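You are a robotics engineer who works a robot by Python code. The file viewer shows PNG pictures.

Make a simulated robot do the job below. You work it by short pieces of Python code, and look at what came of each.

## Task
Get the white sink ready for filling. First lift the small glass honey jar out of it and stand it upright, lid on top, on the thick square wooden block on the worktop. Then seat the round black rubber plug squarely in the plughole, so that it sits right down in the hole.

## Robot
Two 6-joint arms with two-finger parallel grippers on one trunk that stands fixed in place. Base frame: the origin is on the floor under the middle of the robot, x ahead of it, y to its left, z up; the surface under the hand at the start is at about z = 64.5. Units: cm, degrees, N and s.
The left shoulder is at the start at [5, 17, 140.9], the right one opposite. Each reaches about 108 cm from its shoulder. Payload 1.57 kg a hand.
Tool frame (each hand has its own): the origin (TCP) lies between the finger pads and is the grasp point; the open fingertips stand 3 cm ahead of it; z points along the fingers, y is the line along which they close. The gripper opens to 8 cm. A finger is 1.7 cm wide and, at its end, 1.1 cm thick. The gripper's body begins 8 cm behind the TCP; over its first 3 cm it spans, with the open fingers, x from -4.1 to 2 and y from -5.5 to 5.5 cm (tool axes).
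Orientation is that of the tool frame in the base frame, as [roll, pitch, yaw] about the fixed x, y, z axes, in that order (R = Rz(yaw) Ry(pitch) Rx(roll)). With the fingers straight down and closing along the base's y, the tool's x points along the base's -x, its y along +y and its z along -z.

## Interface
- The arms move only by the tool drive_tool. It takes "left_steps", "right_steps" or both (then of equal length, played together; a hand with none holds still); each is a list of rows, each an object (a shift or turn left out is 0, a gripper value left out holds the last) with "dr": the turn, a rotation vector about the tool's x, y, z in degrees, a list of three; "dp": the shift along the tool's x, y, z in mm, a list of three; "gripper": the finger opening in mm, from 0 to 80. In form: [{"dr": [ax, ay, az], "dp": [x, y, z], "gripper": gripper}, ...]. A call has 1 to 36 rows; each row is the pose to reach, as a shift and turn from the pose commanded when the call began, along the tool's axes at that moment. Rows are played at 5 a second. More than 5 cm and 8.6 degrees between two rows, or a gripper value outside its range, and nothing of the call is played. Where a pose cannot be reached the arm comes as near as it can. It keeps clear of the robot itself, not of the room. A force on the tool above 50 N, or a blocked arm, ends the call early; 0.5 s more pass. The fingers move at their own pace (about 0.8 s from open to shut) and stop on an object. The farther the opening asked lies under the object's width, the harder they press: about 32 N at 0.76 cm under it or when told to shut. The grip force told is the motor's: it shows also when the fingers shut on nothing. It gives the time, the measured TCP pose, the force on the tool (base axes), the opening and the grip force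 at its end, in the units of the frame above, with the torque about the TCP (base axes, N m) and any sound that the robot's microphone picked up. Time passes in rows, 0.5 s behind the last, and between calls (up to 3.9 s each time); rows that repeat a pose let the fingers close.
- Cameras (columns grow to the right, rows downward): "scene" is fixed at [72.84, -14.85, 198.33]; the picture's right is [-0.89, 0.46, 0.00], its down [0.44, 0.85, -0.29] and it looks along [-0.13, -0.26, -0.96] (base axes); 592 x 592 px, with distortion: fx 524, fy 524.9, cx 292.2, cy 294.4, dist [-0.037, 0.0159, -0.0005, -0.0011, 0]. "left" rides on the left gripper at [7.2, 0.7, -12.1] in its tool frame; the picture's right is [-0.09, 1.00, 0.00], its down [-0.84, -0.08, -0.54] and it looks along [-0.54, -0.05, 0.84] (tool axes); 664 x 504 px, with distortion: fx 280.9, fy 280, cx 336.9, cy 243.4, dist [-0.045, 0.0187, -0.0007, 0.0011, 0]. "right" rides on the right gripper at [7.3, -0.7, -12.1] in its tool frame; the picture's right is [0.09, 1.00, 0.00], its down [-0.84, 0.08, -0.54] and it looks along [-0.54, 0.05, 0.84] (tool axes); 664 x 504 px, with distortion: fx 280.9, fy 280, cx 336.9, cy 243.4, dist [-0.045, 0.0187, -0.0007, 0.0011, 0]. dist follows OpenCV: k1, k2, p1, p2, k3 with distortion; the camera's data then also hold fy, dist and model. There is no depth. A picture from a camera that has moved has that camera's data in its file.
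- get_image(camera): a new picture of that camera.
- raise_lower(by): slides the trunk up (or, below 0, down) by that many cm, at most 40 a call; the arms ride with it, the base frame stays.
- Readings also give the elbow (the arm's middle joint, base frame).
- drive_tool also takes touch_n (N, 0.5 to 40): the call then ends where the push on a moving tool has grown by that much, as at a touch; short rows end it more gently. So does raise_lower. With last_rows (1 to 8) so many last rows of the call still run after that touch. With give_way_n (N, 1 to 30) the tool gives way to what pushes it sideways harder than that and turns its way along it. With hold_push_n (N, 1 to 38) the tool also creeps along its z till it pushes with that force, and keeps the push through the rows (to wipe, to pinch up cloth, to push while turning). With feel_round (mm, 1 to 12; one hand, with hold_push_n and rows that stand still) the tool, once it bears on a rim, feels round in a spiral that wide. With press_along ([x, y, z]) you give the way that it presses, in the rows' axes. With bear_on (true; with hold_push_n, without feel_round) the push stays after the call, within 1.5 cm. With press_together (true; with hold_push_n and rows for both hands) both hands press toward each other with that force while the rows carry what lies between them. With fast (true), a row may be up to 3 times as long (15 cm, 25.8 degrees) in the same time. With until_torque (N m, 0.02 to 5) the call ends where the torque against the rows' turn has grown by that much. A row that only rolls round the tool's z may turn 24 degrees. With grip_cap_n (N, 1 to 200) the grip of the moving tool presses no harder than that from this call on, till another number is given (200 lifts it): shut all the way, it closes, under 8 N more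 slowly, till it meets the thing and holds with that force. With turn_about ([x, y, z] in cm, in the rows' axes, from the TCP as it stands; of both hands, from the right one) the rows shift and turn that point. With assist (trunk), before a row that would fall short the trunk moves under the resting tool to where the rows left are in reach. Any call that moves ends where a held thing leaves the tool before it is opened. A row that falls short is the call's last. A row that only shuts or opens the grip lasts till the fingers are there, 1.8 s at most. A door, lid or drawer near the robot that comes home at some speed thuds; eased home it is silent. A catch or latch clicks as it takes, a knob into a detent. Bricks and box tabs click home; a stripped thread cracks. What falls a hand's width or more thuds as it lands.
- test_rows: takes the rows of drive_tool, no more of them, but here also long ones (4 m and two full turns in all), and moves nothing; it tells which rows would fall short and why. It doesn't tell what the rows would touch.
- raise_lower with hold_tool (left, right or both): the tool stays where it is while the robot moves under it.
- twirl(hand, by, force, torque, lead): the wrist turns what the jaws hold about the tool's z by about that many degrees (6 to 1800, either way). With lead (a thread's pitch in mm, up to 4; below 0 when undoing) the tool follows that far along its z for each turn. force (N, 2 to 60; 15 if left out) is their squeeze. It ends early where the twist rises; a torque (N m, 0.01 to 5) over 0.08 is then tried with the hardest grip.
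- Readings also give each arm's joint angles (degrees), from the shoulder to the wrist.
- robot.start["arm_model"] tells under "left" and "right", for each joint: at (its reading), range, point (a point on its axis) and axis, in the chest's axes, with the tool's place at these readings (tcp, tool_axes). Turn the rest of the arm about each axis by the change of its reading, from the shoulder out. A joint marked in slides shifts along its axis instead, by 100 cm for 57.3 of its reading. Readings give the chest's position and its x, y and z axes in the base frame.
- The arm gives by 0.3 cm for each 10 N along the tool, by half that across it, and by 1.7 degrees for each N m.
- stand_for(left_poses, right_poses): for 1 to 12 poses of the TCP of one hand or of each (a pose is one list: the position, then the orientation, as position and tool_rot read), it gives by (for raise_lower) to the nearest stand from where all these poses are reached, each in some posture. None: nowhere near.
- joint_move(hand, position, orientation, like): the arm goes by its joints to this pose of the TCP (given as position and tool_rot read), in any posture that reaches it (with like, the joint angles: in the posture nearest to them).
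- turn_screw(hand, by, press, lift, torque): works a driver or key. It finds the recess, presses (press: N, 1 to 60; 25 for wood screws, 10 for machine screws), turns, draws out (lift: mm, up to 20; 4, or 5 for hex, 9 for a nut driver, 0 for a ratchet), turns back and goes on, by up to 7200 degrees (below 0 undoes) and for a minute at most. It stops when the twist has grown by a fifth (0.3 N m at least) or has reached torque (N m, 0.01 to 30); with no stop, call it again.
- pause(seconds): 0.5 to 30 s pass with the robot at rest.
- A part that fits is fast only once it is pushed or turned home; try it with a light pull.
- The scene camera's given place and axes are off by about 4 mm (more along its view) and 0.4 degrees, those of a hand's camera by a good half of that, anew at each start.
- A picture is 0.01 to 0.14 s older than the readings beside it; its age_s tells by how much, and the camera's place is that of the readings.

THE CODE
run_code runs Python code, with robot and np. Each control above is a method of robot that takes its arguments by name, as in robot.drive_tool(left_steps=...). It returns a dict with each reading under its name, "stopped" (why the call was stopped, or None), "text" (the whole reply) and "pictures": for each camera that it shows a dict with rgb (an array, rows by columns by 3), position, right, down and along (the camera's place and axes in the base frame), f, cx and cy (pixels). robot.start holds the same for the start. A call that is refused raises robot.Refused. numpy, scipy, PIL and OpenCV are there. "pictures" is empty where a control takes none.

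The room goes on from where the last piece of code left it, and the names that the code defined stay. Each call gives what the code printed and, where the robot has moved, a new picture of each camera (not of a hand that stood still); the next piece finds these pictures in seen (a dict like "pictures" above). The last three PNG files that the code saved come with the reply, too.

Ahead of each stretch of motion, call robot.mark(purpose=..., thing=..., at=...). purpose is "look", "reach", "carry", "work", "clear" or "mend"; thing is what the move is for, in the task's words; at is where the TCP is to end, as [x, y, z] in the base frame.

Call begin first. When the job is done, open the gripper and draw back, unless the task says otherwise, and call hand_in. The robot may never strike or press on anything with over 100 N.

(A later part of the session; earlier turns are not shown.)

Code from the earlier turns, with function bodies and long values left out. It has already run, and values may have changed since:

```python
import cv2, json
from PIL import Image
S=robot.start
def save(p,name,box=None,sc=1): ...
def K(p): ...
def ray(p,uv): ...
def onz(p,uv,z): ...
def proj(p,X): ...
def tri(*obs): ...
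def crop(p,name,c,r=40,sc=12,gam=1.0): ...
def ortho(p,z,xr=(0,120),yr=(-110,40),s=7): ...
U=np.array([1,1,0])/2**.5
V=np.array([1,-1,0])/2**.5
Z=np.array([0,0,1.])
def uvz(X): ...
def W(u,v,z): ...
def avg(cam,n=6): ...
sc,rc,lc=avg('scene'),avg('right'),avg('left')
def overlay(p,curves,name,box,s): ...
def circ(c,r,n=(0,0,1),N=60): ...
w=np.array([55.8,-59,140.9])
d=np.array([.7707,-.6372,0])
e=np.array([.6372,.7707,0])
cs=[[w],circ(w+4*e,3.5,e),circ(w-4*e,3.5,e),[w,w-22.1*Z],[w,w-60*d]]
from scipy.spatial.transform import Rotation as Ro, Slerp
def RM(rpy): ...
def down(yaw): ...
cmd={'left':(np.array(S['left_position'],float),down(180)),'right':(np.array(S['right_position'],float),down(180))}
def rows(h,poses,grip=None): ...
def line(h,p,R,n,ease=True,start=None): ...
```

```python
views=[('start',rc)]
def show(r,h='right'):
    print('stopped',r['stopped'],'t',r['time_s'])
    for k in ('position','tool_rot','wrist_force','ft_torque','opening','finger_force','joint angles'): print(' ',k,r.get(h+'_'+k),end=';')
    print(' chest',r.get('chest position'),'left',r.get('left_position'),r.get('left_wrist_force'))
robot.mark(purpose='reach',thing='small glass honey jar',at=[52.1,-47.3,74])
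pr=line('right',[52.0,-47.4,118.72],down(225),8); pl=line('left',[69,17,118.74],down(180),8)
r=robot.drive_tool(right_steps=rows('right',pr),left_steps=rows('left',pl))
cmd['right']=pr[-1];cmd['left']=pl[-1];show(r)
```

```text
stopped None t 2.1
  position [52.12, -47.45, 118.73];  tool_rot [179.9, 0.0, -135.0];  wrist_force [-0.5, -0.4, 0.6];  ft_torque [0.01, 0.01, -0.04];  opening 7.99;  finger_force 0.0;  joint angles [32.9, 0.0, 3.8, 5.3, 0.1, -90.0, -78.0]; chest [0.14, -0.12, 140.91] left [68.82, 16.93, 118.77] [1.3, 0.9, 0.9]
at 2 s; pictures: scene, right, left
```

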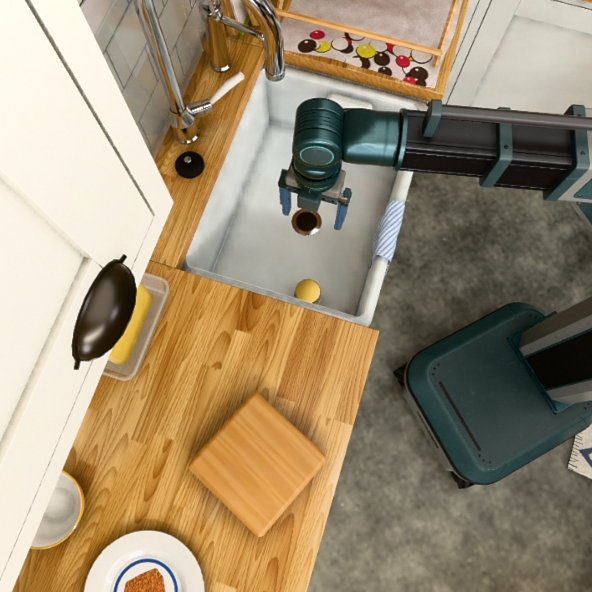

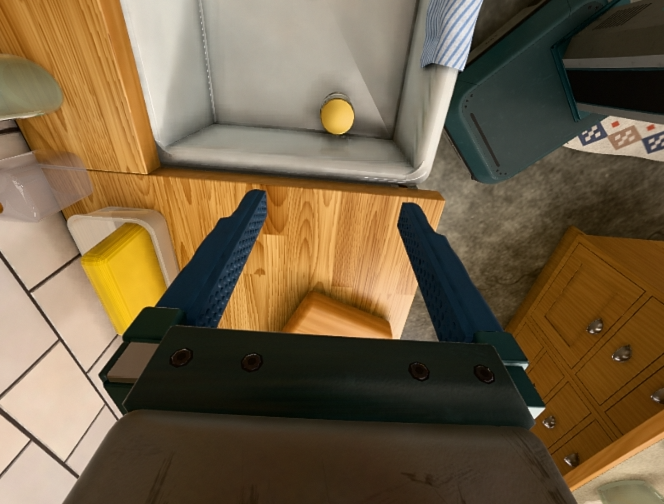

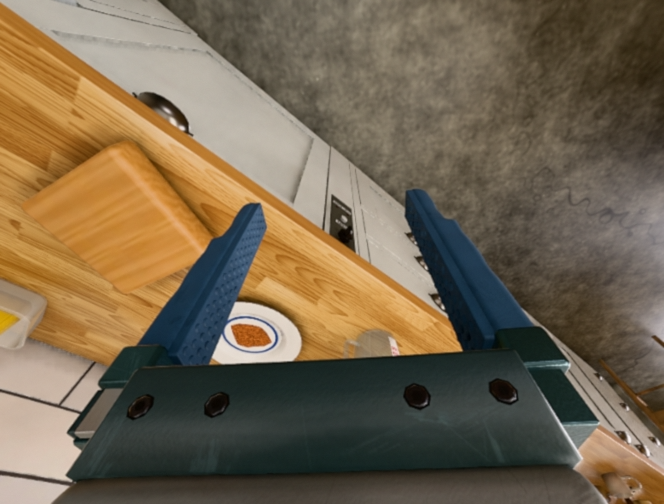

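```python
sc1,rc1,lc1=avg('scene'),avg('right'),avg('left')
r=robot.raise_lower(by=-28);show(r)
sc2,rc2,lc2=avg('scene'),avg('right'),avg('left')
save(rc2,'a.png',(170,20,500,260),4)
```

```text
stopped None t 5.6
  position [52.1, -47.44, 90.72];  tool_rot [179.9, 0.1, -135.0];  wrist_force [-0.5, 0.1, -0.6];  ft_torque [-0.01, 0.02, 0.0];  opening 7.99;  finger_force 0.1;  joint angles [32.9, 0.0, 3.8, 5.3, 0.1, -90.0, -77.9]; chest [0.13, -0.08, 112.79] left [68.89, 17.04, 90.74] [0.0, -0.1, -0.3]
at 6 s; pictures: scene, right, left, a.png
```

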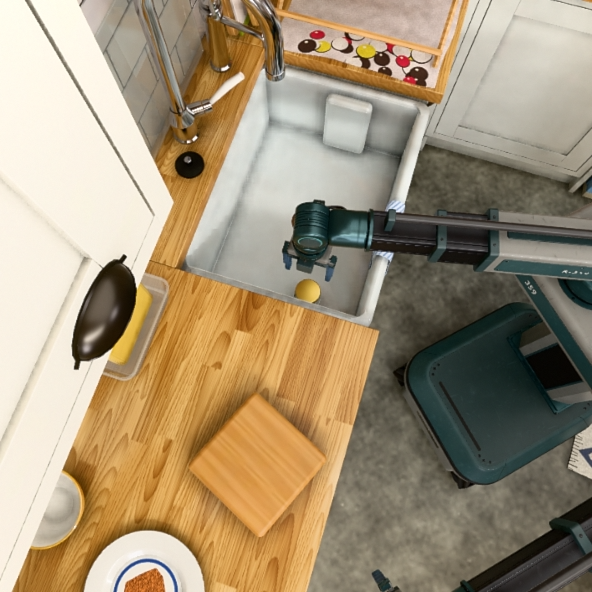

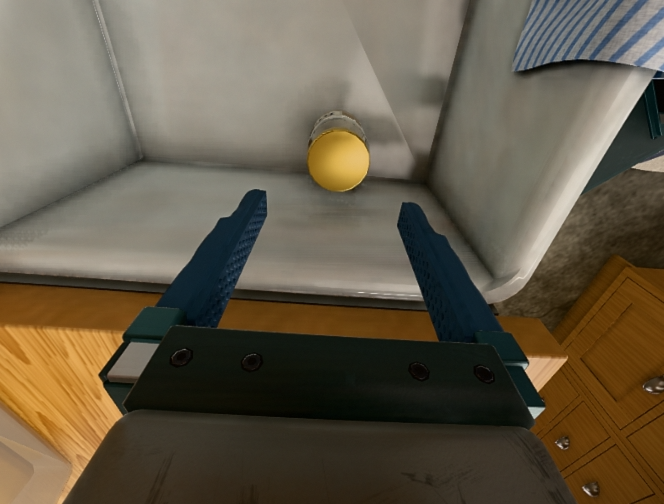

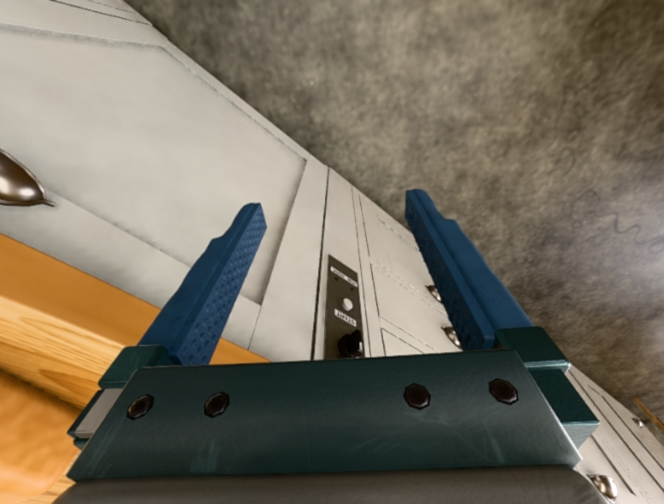

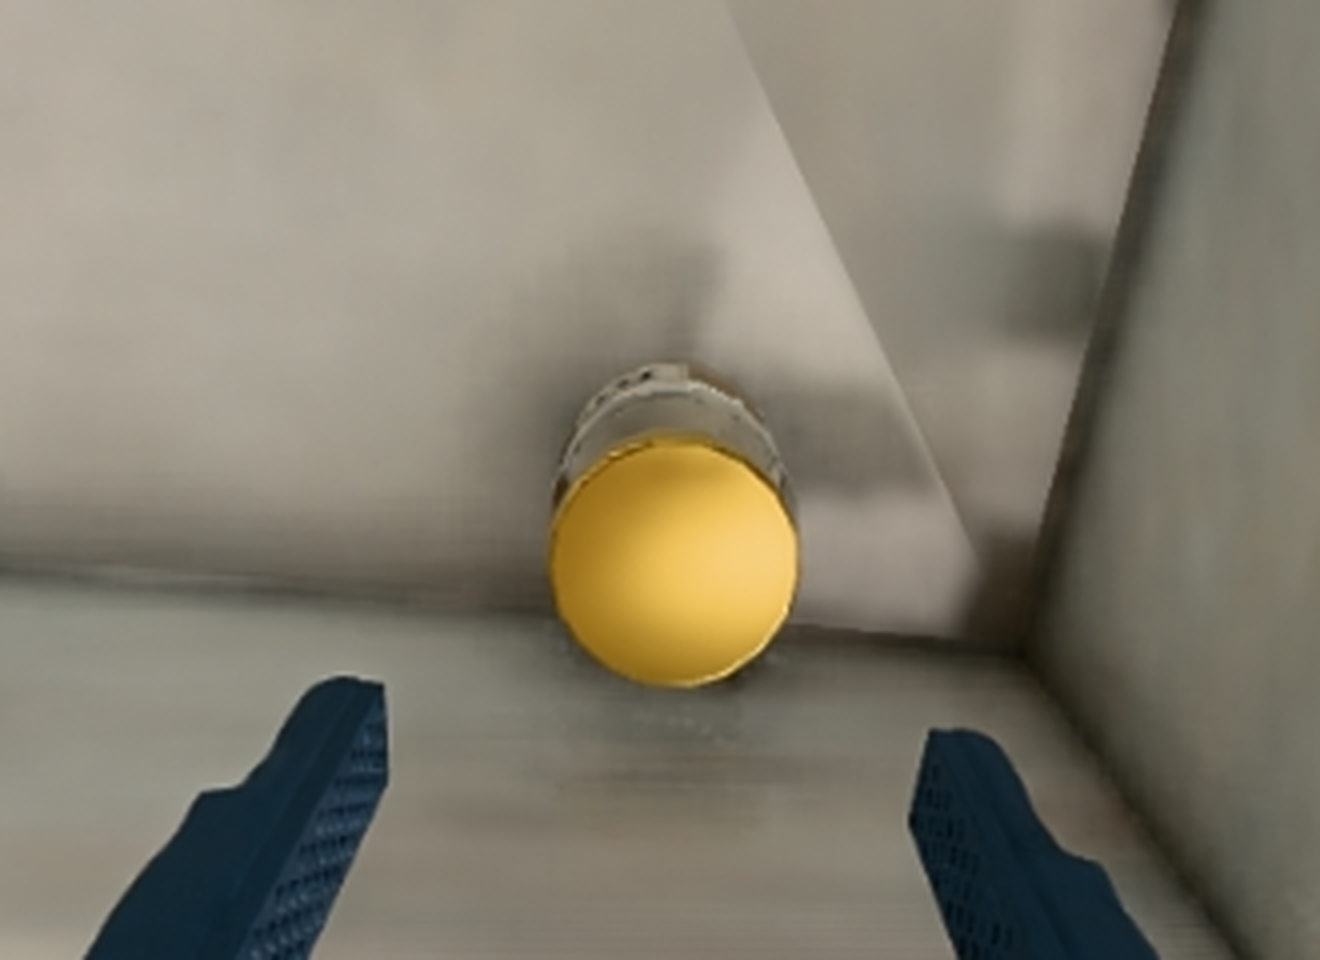

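```python
from scipy.optimize import least_squares
from scipy.ndimage import map_coordinates, gaussian_filter
def edgepts(p,c,r0,r1,feat,sign=-1,N=72,angs=None):
    f=gaussian_filter(feat(p['rgb'].astype(float)),.5); out=[]
    for a in (np.linspace(0,2*np.pi,N,endpoint=False) if angs is None else np.radians(angs)):
        t=np.arange(r0,r1,.1); x=c[0]+t*np.cos(a); y=c[1]+t*np.sin(a)
        v=map_coordinates(f,[y,x],order=3,mode='nearest'); g=np.gradient(v)*sign; i=np.argmax(g); out.append((x[i],y[i]))
    return np.array(out)
def rays(p,uv):
    n=cv2.undistortPoints(np.array(uv,float)[:,None],K(p),np.array(p['dist'],float))[:,0]
    return n[:,:1]*p['right']+n[:,1:]*p['down']+p['along']
def back(p,uv,z):
    d=rays(p,uv); return p['position']+d*((z-p['position'][2])/d[:,2:])
def fitc(P):
    s=least_squares(lambda q:np.hypot(P[:,0]-q[0],P[:,1]-q[1])-q[2],[*P[:,:2].mean(0),3],loss='soft_l1',f_scale=.05); return s.x.round(2)
yel=lambda a:(a[...,0]-a[...,2])/(a.sum(2)+30)
obs=[(rc,edgepts(rc,(406,97),12,25,yel)),(rc1,edgepts(rc1,(337,116),11,23,yel)),(rc2,edgepts(rc2,(338,160),24,38,yel)),(sc,edgepts(sc,(307,290),8,16,yel,angs=np.arange(-200,60,5)))]
for z in (73,74,75,76,77): print(z,[fitc(back(p,e_,z)) for p,e_ in obs])
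print('floor corner back',uvz(tri((rc,(316,186)),(rc1,(215,124)),(rc2,(141,160)))[0]))
print('floor corner front',uvz(tri((rc,(462,71)),(rc1,(392,140)),(rc2,(426,184)))[0]))
X=tri((rc,(590,67)),(rc1,(445,200)),(rc2,(569,357)));print('wt corner',X,uvz(X[0]))
X=tri((rc,(568,67)),(rc1,(438,192)),(rc2,(540,319)));print('wt corner low',X,uvz(X[0]))
print('rim',[uvz(onz(rc2,(335,y),86)) for y in (280,292,298)])
print('towel corner',uvz(tri((rc1,(421,67)),(rc2,(513,71)))[0]))
save(sc1,'a.png',(260,90,380,240),7)
```

```text
73 [array([ 52.72, -46.25,   3.38]), array([ 52.84, -46.19,   3.37]), array([ 52.94, -45.86,   3.4 ]), array([ 51.49, -47.97,   3.27])]
74 [array([ 52.65, -46.48,   3.32]), array([ 52.75, -46.3 ,   3.31]), array([ 52.75, -46.09,   3.28]), array([ 51.66, -47.71,   3.24])]
75 [array([ 52.59, -46.71,   3.26]), array([ 52.66, -46.42,   3.25]), array([ 52.56, -46.33,   3.17]), array([ 51.83, -47.44,   3.21])]
76 [array([ 52.52, -46.94,   3.2 ]), array([ 52.56, -46.53,   3.2 ]), array([ 52.38, -46.56,   3.06]), array([ 52.  , -47.18,   3.19])]
77 [array([ 52.45, -47.17,   3.14]), array([ 52.47, -46.65,   3.14]), array([ 52.19, -46.8 ,   2.94]), array([ 52.17, -46.91,   3.16])]
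floor corner back [ 9.43 97.09 64.26]
floor corner front [ 9.39 57.15 64.85]
wt corner (array([ 45.84, -28.43,  90.76]), [0.15, 0.14, 0.11]) [12.31 52.52 90.76]
wt corner low (array([ 45.84, -28.38,  87.11]), [0.28, 0.27, 0.18]) [12.35 52.48 87.11]
rim [array([10.45, 69.68, 86.  ]), array([11.72, 69.57, 86.  ]), array([12.39, 69.51, 86.  ])]
towel corner [-4.85 57.39 78.13]
at 6 s; pictures: a.png
```

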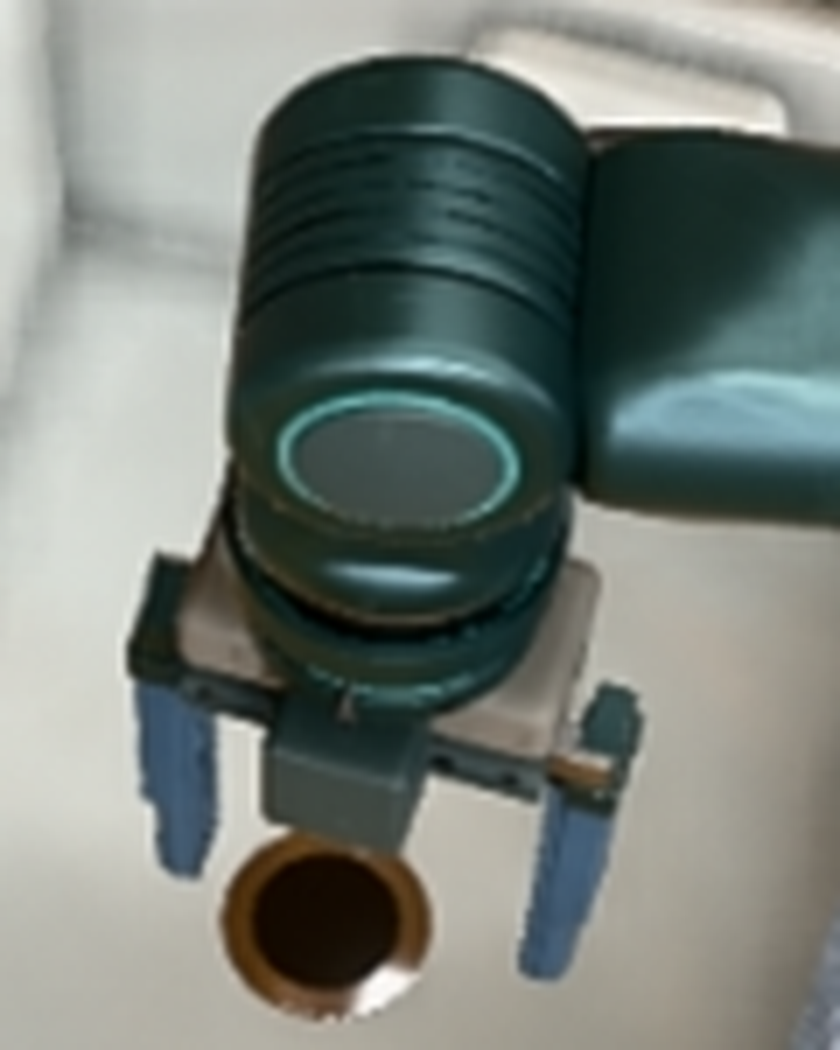

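```python
def intool(p,pos,R):
    q=dict(p);q['position']=R.inv().apply(p['position']-np.array(pos))
    for k in('right','down','along'):q[k]=R.inv().apply(p[k])
    return q
a0=intool(sc,[55.83,-58.99,118.72],down(180));a1=intool(sc1,[52.12,-47.45,118.73],down(225))
print(tri((a0,(239.5,154.5)),(a1,(316.6,210.6))),tri((a0,(229.5,138)),(a1,(297.4,205.5))),tri((a0,(236.5,142.5)),(a1,(318.5,201.5))))
T=np.array(r['right_position']);R=RM(r['right_tool_rot'])
cs=[T+R.apply([[.85,s*4,-3],[.85,s*4,3],[-.85,s*4,3],[-.85,s*4,-3]]) for s in(1,-1)]
cs+=[circ([52.7,-46.15,74.2],3.22),circ([52.7,-46.15,64.7],3.4),circ([52.7,-46.15,71],3.4)]
overlay(rc2,cs,'a.png',(200,80,470,280),5)
Image.fromarray(np.hstack([crop(rc,None,(525,75),30,8),crop(rc1,None,(420,170),30,8),crop(rc2,None,(505,285),30,8)])).save('b.png')
```

```text
(array([-4.06,  1.36, -9.46]), [0.17, 0.17]) (array([ -4.36,  -1.54, -10.07]), [0.1, 0.1]) (array([ -4.28,   1.53, -13.  ]), [0.12, 0.12])
at 6 s; pictures: a.png, b.png
```

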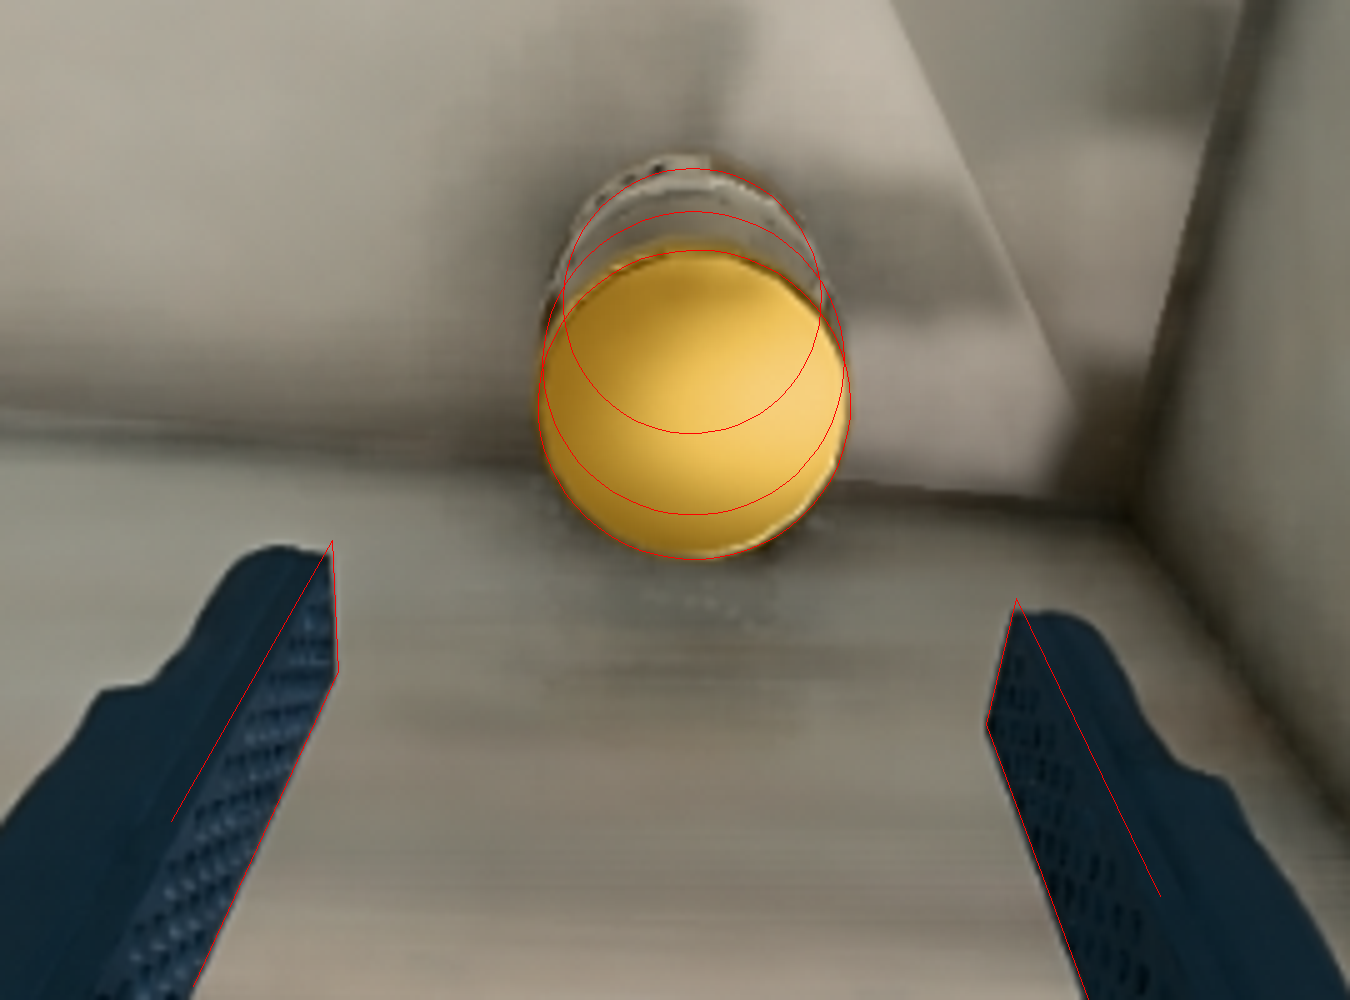

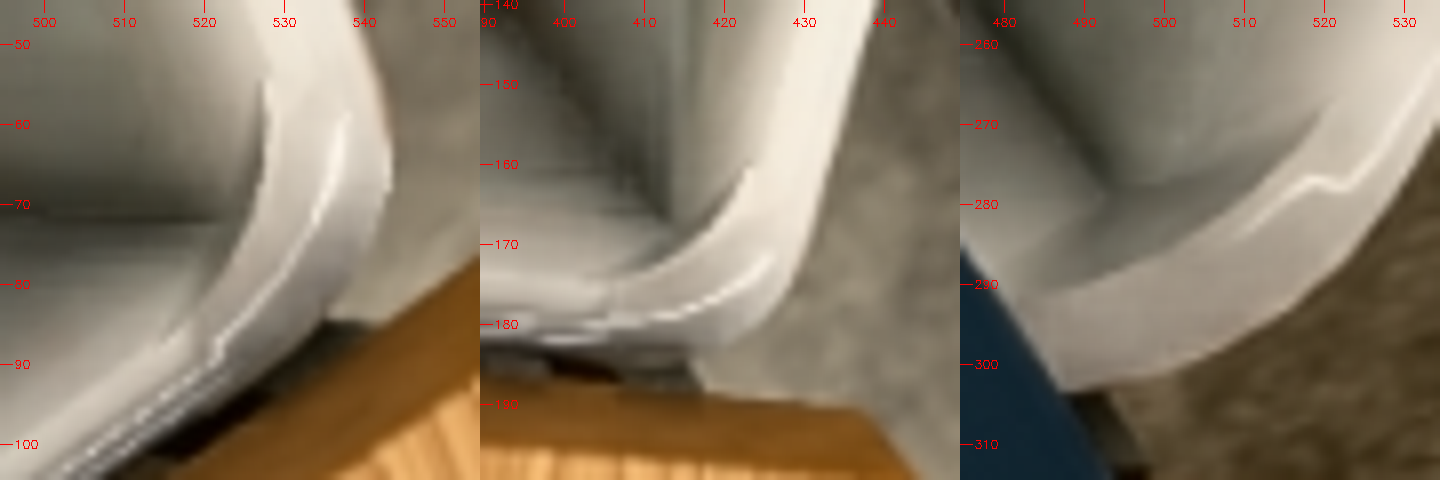

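```python
def jarcs(c,rb=3.55,lean=(0,0)):
    c=np.array(c);L=np.array(lean)
    return [circ([*c,74.2],3.2),circ([*(c-L),64.9],rb),circ([*(c-.45*L),70],rb)]
cs=jarcs([52.72,-46.2])
ims=[overlay(p,cs,None,(c[0]-h,c[1]-h,c[0]+h,c[1]+h),s) for p,c,h,s in[(rc,(403,96),25,10),(rc1,(336,114),25,10),(rc2,(338,150),50,5)]]
ims2=[overlay(p,[],None,(c[0]-h,c[1]-h,c[0]+h,c[1]+h),s) for p,c,h,s in[(rc,(403,96),25,10),(rc1,(336,114),25,10),(rc2,(338,150),50,5)]]
Image.fromarray(np.vstack([np.hstack(ims),np.hstack(ims2)])).save('a.png')
crop(rc2,'b.png',(338,145),42,14)
print('rim pts',uvz(tri((rc,(527.5,56)),(rc1,(423,160)),(rc2,(520.5,268)))[0]),uvz(tri((rc,(522,72.5)),(rc1,(413.5,167)),(rc2,(493,278)))[0]))
```

```text
rim pts [ 7.61 56.16 86.66] [ 9.22 57.18 85.92]
at 6 s; pictures: a.png, b.png
```

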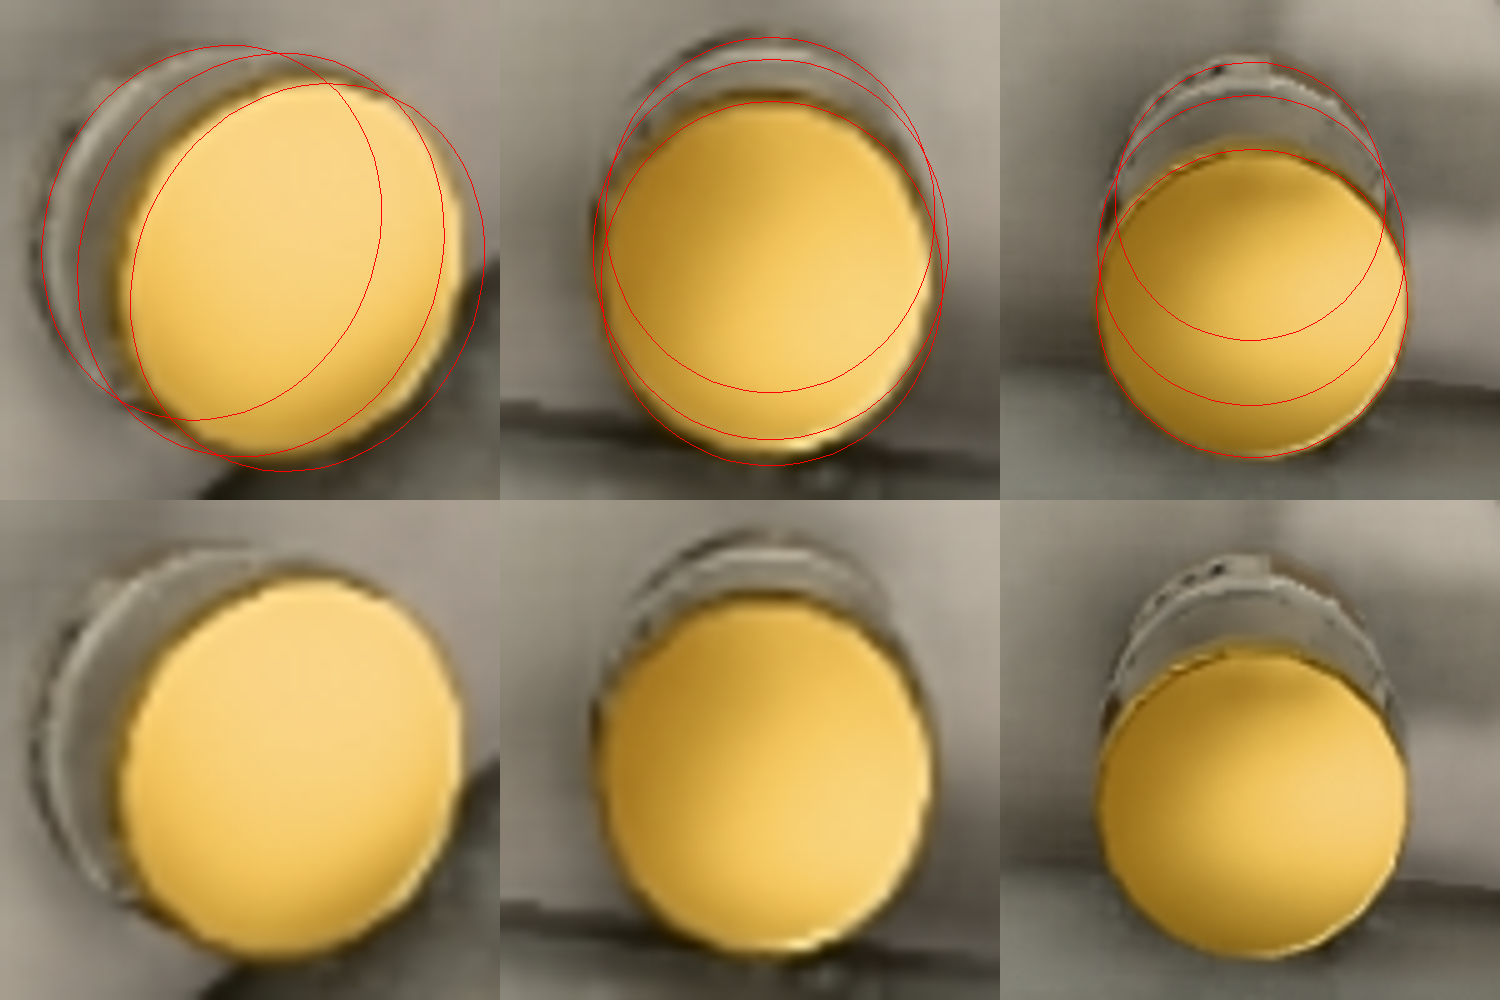

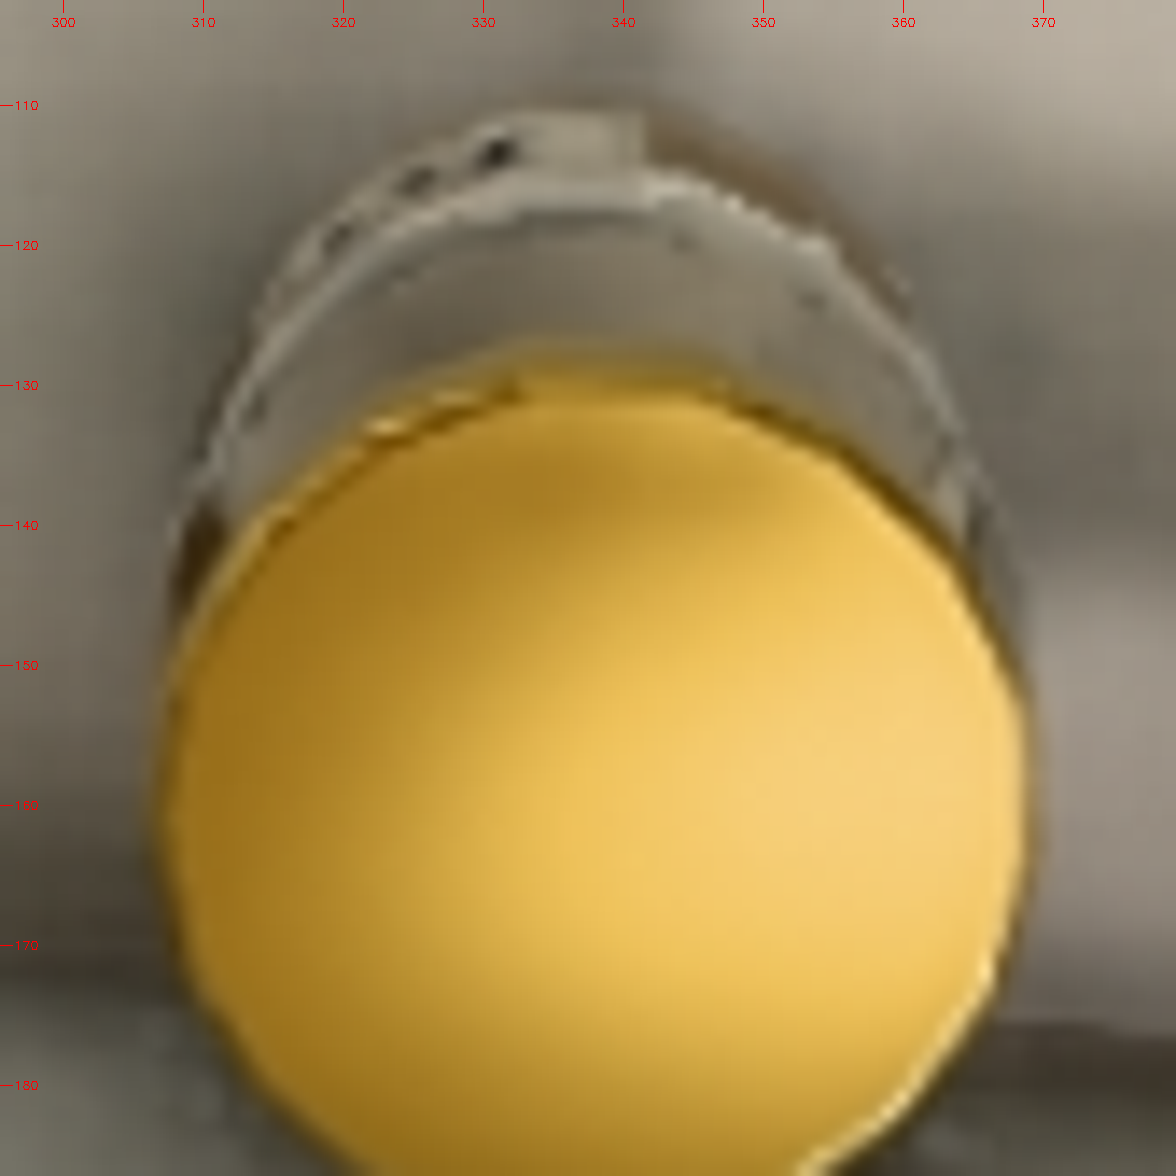

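```python
cmd['right']=(np.array([52.1,-47.44,90.72]),down(225))
robot.mark(purpose='reach',thing='small glass honey jar',at=[52.55,-46.35,72])
pr=line('right',[52.55,-46.35,90.72],down(225),2)
r=robot.drive_tool(right_steps=rows('right',pr));cmd['right']=pr[-1];show(r)
def lift(by,**k):
    r=robot.raise_lower(by=by,**k)
    for h in cmd:
        p=cmd[h][0].copy(); p[2]=r[h+'_position'][2]; cmd[h]=(p,cmd[h][1])
    show(r); return r
r=lift(-11)
sc3,rc3=avg('scene'),avg('right')
obs3=edgepts(rc3,(334,222),38,60,yel)
for z in (73,74,74.5,75,76): print(z,[fitc(back(p,e_,z)) for p,e_ in [obs[1],obs[2],(rc3,obs3)]])
overlay(rc3,jarcs([52.55,-46.35]),'a.png',(200,100,470,300),5)
```

```text
stopped None t 6.4
  position [52.43, -46.41, 90.67];  tool_rot [179.9, 0.0, -135.0];  wrist_force [0.4, -0.5, -0.7];  ft_torque [0.02, 0.01, 0.02];  opening 7.99;  finger_force 0.1;  joint angles [31.8, 0.0, 3.7, 5.3, 0.1, -90.0, -76.7]; chest [0.13, -0.07, 112.83] left [68.9, 17.05, 90.78] [0.2, -0.5, -0.3]
stopped None t 8.1
  position [52.43, -46.31, 79.74];  tool_rot [179.9, 0.1, -135.0];  wrist_force [-0.7, 0.6, 0.5];  ft_torque [0.01, 0.01, -0.01];  opening 7.99;  finger_force 0.1;  joint angles [31.7, 0.0, 3.7, 5.3, 0.1, -90.0, -76.7]; chest [0.13, -0.02, 101.77] left [68.89, 16.91, 79.73] [-0.7, 1.0, 0.5]
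73 [array([ 52.84, -46.19,   3.37]), array([ 52.94, -45.86,   3.4 ]), array([ 54.82, -43.99,   4.17])]
74 [array([ 52.75, -46.3 ,   3.31]), array([ 52.75, -46.09,   3.28]), array([ 54.45, -44.4 ,   3.95])]
74.5 [array([ 52.7 , -46.36,   3.28]), array([ 52.66, -46.21,   3.23]), array([ 54.26, -44.6 ,   3.84])]
75 [array([ 52.66, -46.42,   3.25]), array([ 52.56, -46.33,   3.17]), array([ 54.08, -44.81,   3.73])]
76 [array([ 52.56, -46.53,   3.2 ]), array([ 52.38, -46.56,   3.06]), array([ 53.71, -45.22,   3.51])]
at 8 s; pictures: scene, right, left, a.png
```

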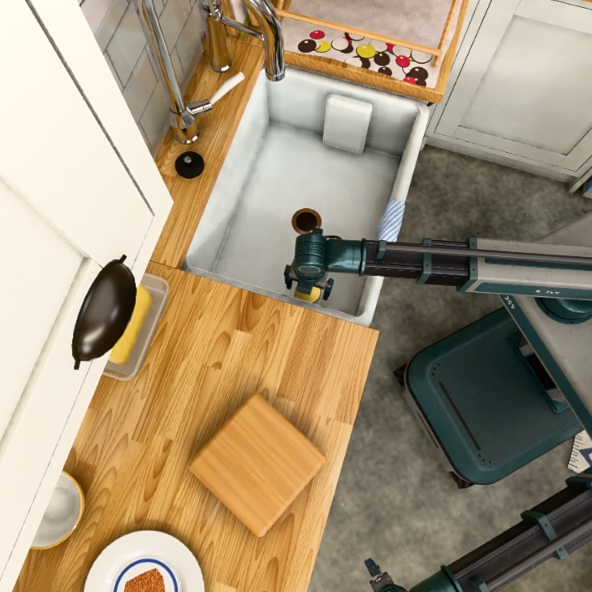

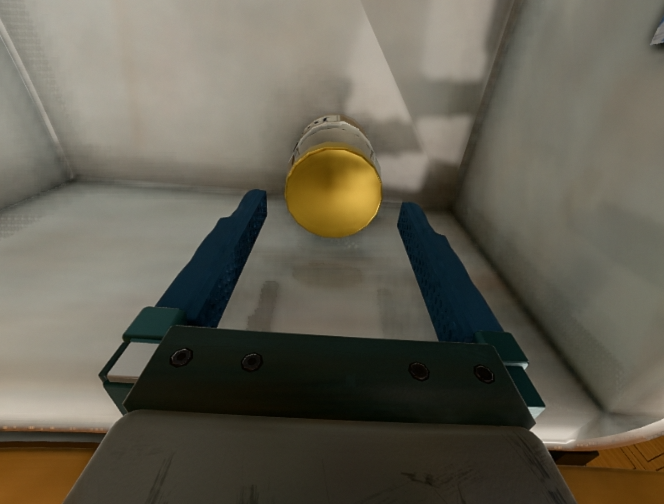

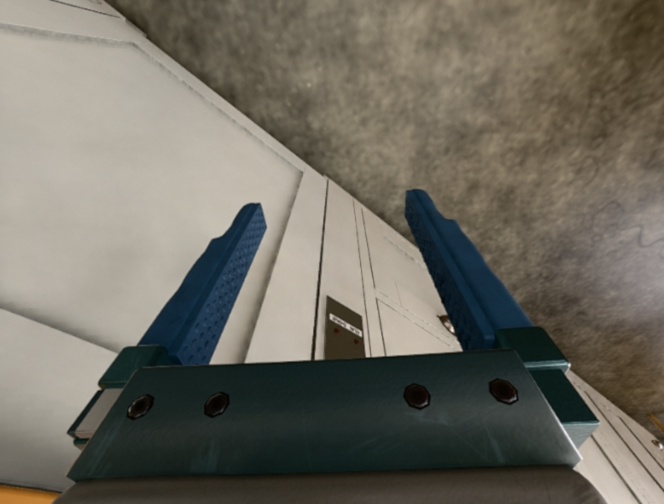

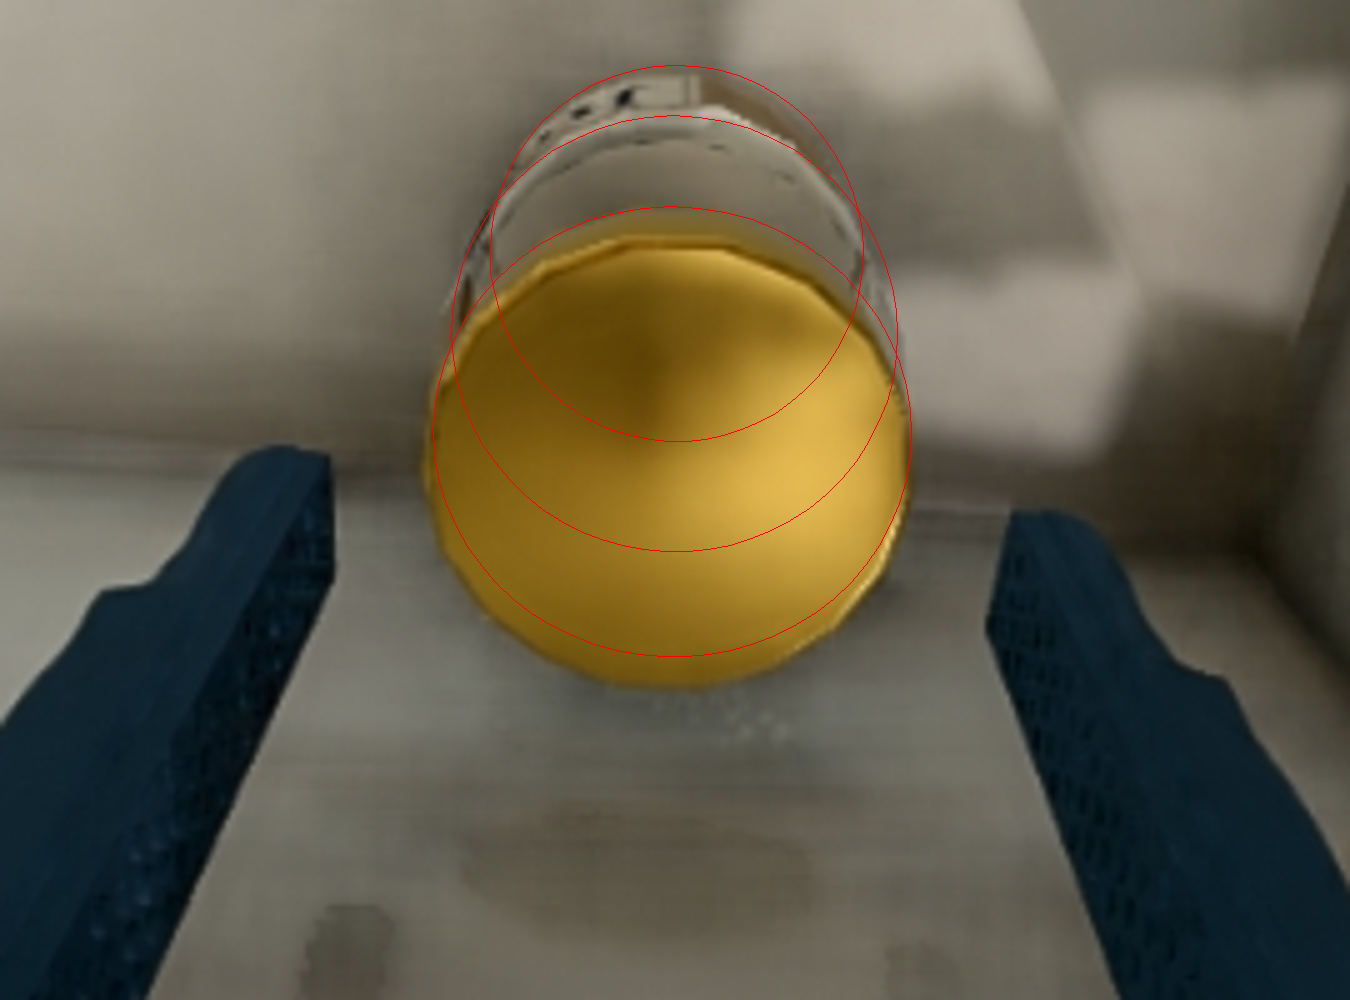

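```python
obs3=edgepts(rc3,(333,191),40,54,yel)
for z in (73,74,74.5,75,76): 
    f=[fitc(back(p,e_,z)) for p,e_ in [obs[1],obs[2],(rc3,obs3)]]
    print(z,f,uvz(f[2]))
print(uvz(r['right_position']))
```

```text
73 [array([ 52.84, -46.19,   3.37]), array([ 52.94, -45.86,   3.4 ]), array([ 53.22, -45.6 ,   3.52])] [ 5.39 69.88  3.52]
74 [array([ 52.75, -46.3 ,   3.31]), array([ 52.75, -46.09,   3.28]), array([ 52.94, -45.92,   3.33])] [ 4.96 69.9   3.33]
74.5 [array([ 52.7 , -46.36,   3.28]), array([ 52.66, -46.21,   3.23]), array([ 52.79, -46.09,   3.24])] [ 4.74 69.92  3.24]
75 [array([ 52.66, -46.42,   3.25]), array([ 52.56, -46.33,   3.17]), array([ 52.65, -46.25,   3.14])] [ 4.53 69.93  3.14]
76 [array([ 52.56, -46.53,   3.2 ]), array([ 52.38, -46.56,   3.06]), array([ 52.36, -46.57,   2.96])] [ 4.09 69.95  2.96]
[ 4.33 69.82 79.74]
at 8 s; pictures: none, as the robot has not moved
```

```python
r=lift(-7.5,touch_n=6)
if r['stopped'] is None:
    r=robot.drive_tool(right_steps=[{'gripper':0}],grip_cap_n=25);show(r)
```

```text
stopped None t 13.3
  position [52.39, -46.2, 72.29];  tool_rot [179.9, 0.1, -135.0];  wrist_force [0.6, -0.1, -0.4];  ft_torque [-0.01, 0.03, 0.01];  opening 7.99;  finger_force 0.1;  joint angles [31.8, 0.0, 3.7, 5.2, 0.1, -90.0, -76.7]; chest [0.18, -0.03, 94.41] left [68.93, 16.84, 72.41] [-0.4, 0.1, -0.8]
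stopped None t 14.5
  position [52.4, -46.25, 72.2];  tool_rot [179.9, 0.0, -135.0];  wrist_force [0.7, -0.2, -0.1];  ft_torque [-0.06, -0.07, 0.03];  opening 6.77;  finger_force 25.4;  joint angles [31.7, 0.0, 3.7, 5.2, 0.1, -90.0, -76.7]; chest [0.07, -0.02, 94.36] left [68.93, 16.84, 72.31] [0.5, 0.5, -0.5]
at 15 s; pictures: scene, right, left
```

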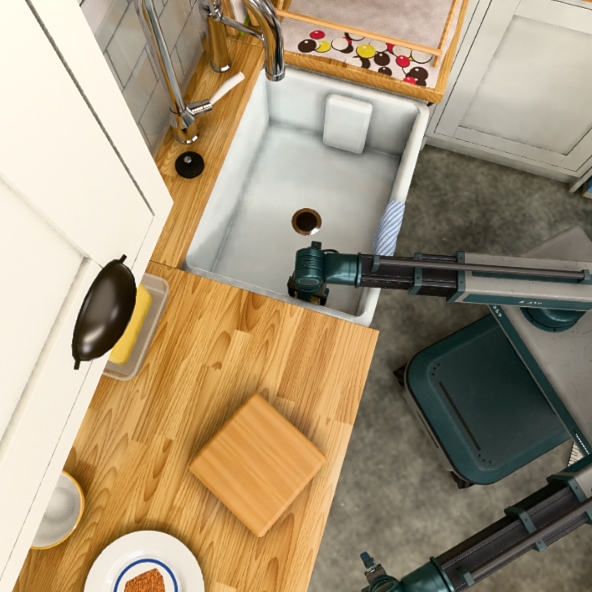

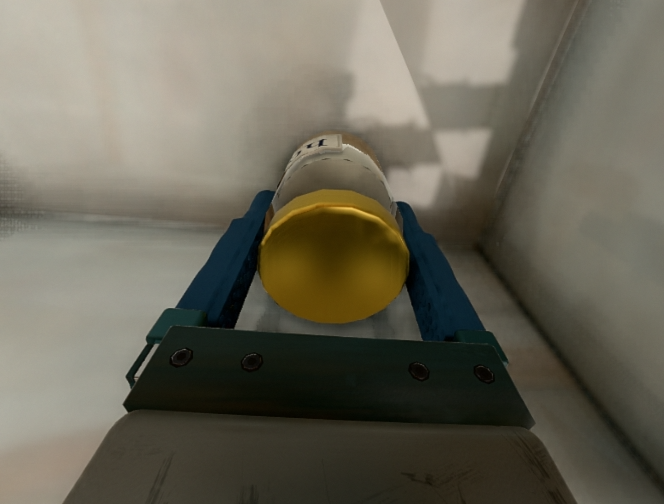

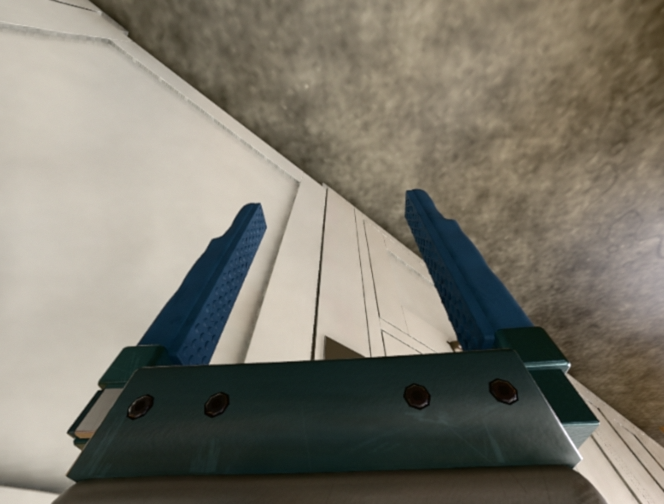

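```python
sc4,rc4=avg('scene'),avg('right')
Image.fromarray(np.vstack([np.hstack([ortho(p,95,(60,100),(-37,3),10) for p in (sc,rc,lc,lc1)])])).save('a.png')
print(tri((sc,(190,466)),(lc,(93,241)),(lc1,(124,293))),tri((sc,(257,393)),(lc1,(23,207)),(rc,(512,267))))
print(np.mean([onz(sc,q,95) for q in[(190,466),(257,393),(326,458),(260,537)]],0))
```

```text
(array([ 90.85, -21.69,  95.71]), [0.06, 0.21, 0.19]) (array([ 73.86, -28.45,  95.15]), [0.26, 0.35, 0.24])
[ 79.16369607 -16.51448967  95.        ]
at 15 s; pictures: a.png
```

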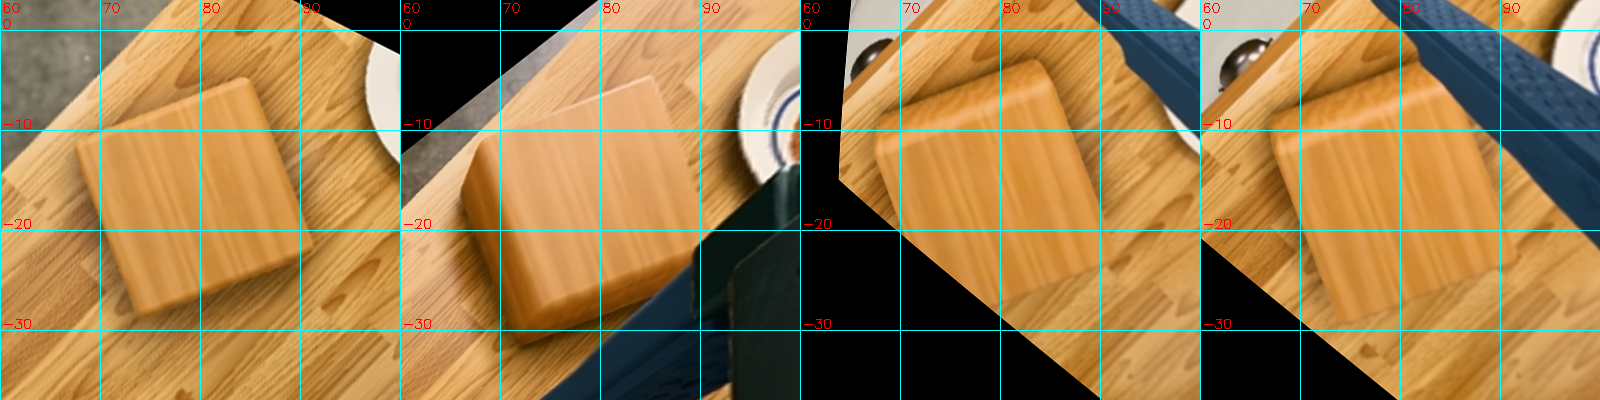

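```python
robot.mark(purpose='carry',thing='small glass honey jar',at=[79.0,-16.6,103.2])
r=lift(34.5)
if r['stopped'] is None and r['right_opening']>6.5:
    cmd['right']=(np.array(r['right_position']),down(225))
    pr=line('right',[79,-16.6,r['right_position'][2]],down(180),15)
    t=robot.test_rows(right_steps=rows('right',pr))['text'];print(t)
    if 'every row' in t:
        r=robot.drive_tool(right_steps=rows('right',pr));cmd['right']=pr[-1];show(r)
```

```text
stopped the held thing left the tool; the commanded pose is now the measured one t 16.6
  position [52.44, -46.29, 82.79];  tool_rot [-180.0, 0.1, -135.0];  wrist_force [0.4, 0.4, -0.8];  ft_torque [0.0, 0.02, -0.01];  opening 5.16;  finger_force 0.1;  joint angles [31.7, 0.0, 3.7, 5.2, 0.1, -89.9, -76.7]; chest [0.2, -0.05, 104.98] left [68.98, 16.96, 82.77] [0.2, 0.4, -0.1]
at 17 s; pictures: scene, right, left
```

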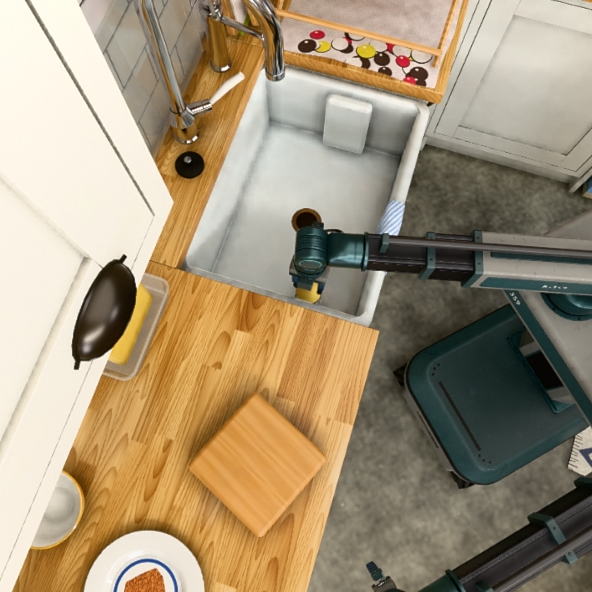

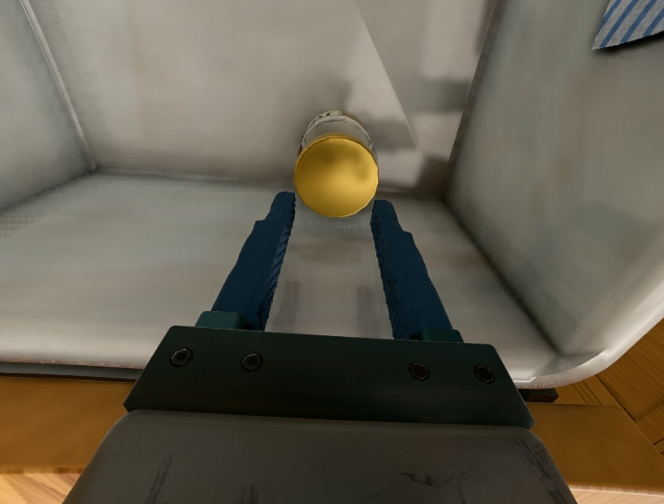

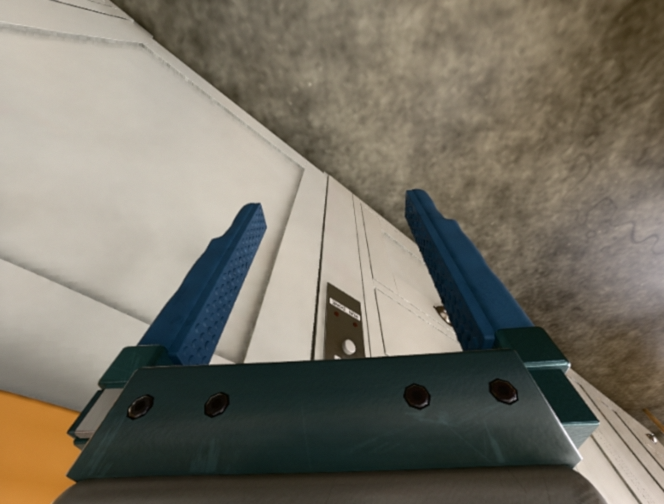

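```python
print(r['text'])
sc5,rc5=avg('scene'),avg('right')
obs5=edgepts(rc5,(336,177),34,48,yel)
for z in (74.5,75,75.3,76): 
    f=[fitc(back(p,e_,z)) for p,e_ in [obs[2],(rc3,obs3),(rc5,obs5)]]
    print(z,f,uvz(f[2]))
o4=edgepts(rc4,(334,262),50,85,yel,angs=np.arange(-10,190,5))
for z in (74.5,75,75.3,76): print(z,fitc(back(rc4,o4,z)))
crop(rc4,'a.png',(334,225),110,6,.6)
Image.fromarray(np.hstack([crop(rc3,None,(334,175),70,5,.7),crop(rc5,None,(336,165),70,5,.7)])).save('b.png')
```

```text
time_s: 16.6
left_position: [68.98, 16.96, 82.77]
left_tool_rot: [179.9, -0.1, -180.0]
left_wrist_force: [0.2, 0.4, -0.1]
left_ft_torque: [0.02, 0.01, -0.01]
left_opening: 7.97
left_finger_force: 0.0
left_joint angles: [0.0, 0.0, 5.1, 8.6, -0.1, -90.0, 0.0]
left_elbow: [59.1, 17.02, 104.79]
right_position: [52.44, -46.29, 82.79]
right_tool_rot: [-180.0, 0.1, -135.0]
right_wrist_force: [0.4, 0.4, -0.8]
right_ft_torque: [0.0, 0.02, -0.01]
right_opening: 5.16
right_finger_force: 0.1
right_joint angles: [31.7, 0.0, 3.7, 5.2, 0.1, -89.9, -76.7]
right_elbow: [43.98, -40.92, 104.87]
trunk travel left (down, up): [-55.6, 41.4]
chest position: [0.2, -0.05, 104.98]
chest axes: [[1.0, 0.0, -0.0019], [0.0, 1.0, 0.0006], [0.0019, -0.0006, 1.0]]
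stopped: the held thing left the tool; the commanded pose is now the measured one
74.5 [array([ 52.66, -46.21,   3.23]), array([ 52.79, -46.09,   3.24]), array([ 52.67, -46.03,   3.25])] [ 4.7  69.79  3.25]
75 [array([ 52.56, -46.33,   3.17]), array([ 52.65, -46.25,   3.14]), array([ 52.55, -46.17,   3.17])] [ 4.51 69.81  3.17]
75.3 [array([ 52.51, -46.4 ,   3.14]), array([ 52.56, -46.35,   3.09]), array([ 52.48, -46.26,   3.12])] [ 4.4  69.82  3.12]
76 [array([ 52.38, -46.56,   3.06]), array([ 52.36, -46.57,   2.96]), array([ 52.31, -46.45,   3.01])] [ 4.14 69.83  3.01]
74.5 [ 53.02 -45.88   3.4 ]
75 [ 52.76 -46.18   3.23]
75.3 [ 52.61 -46.36   3.13]
76 [ 52.24 -46.79   2.89]
at 18 s; pictures: a.png, b.png
```

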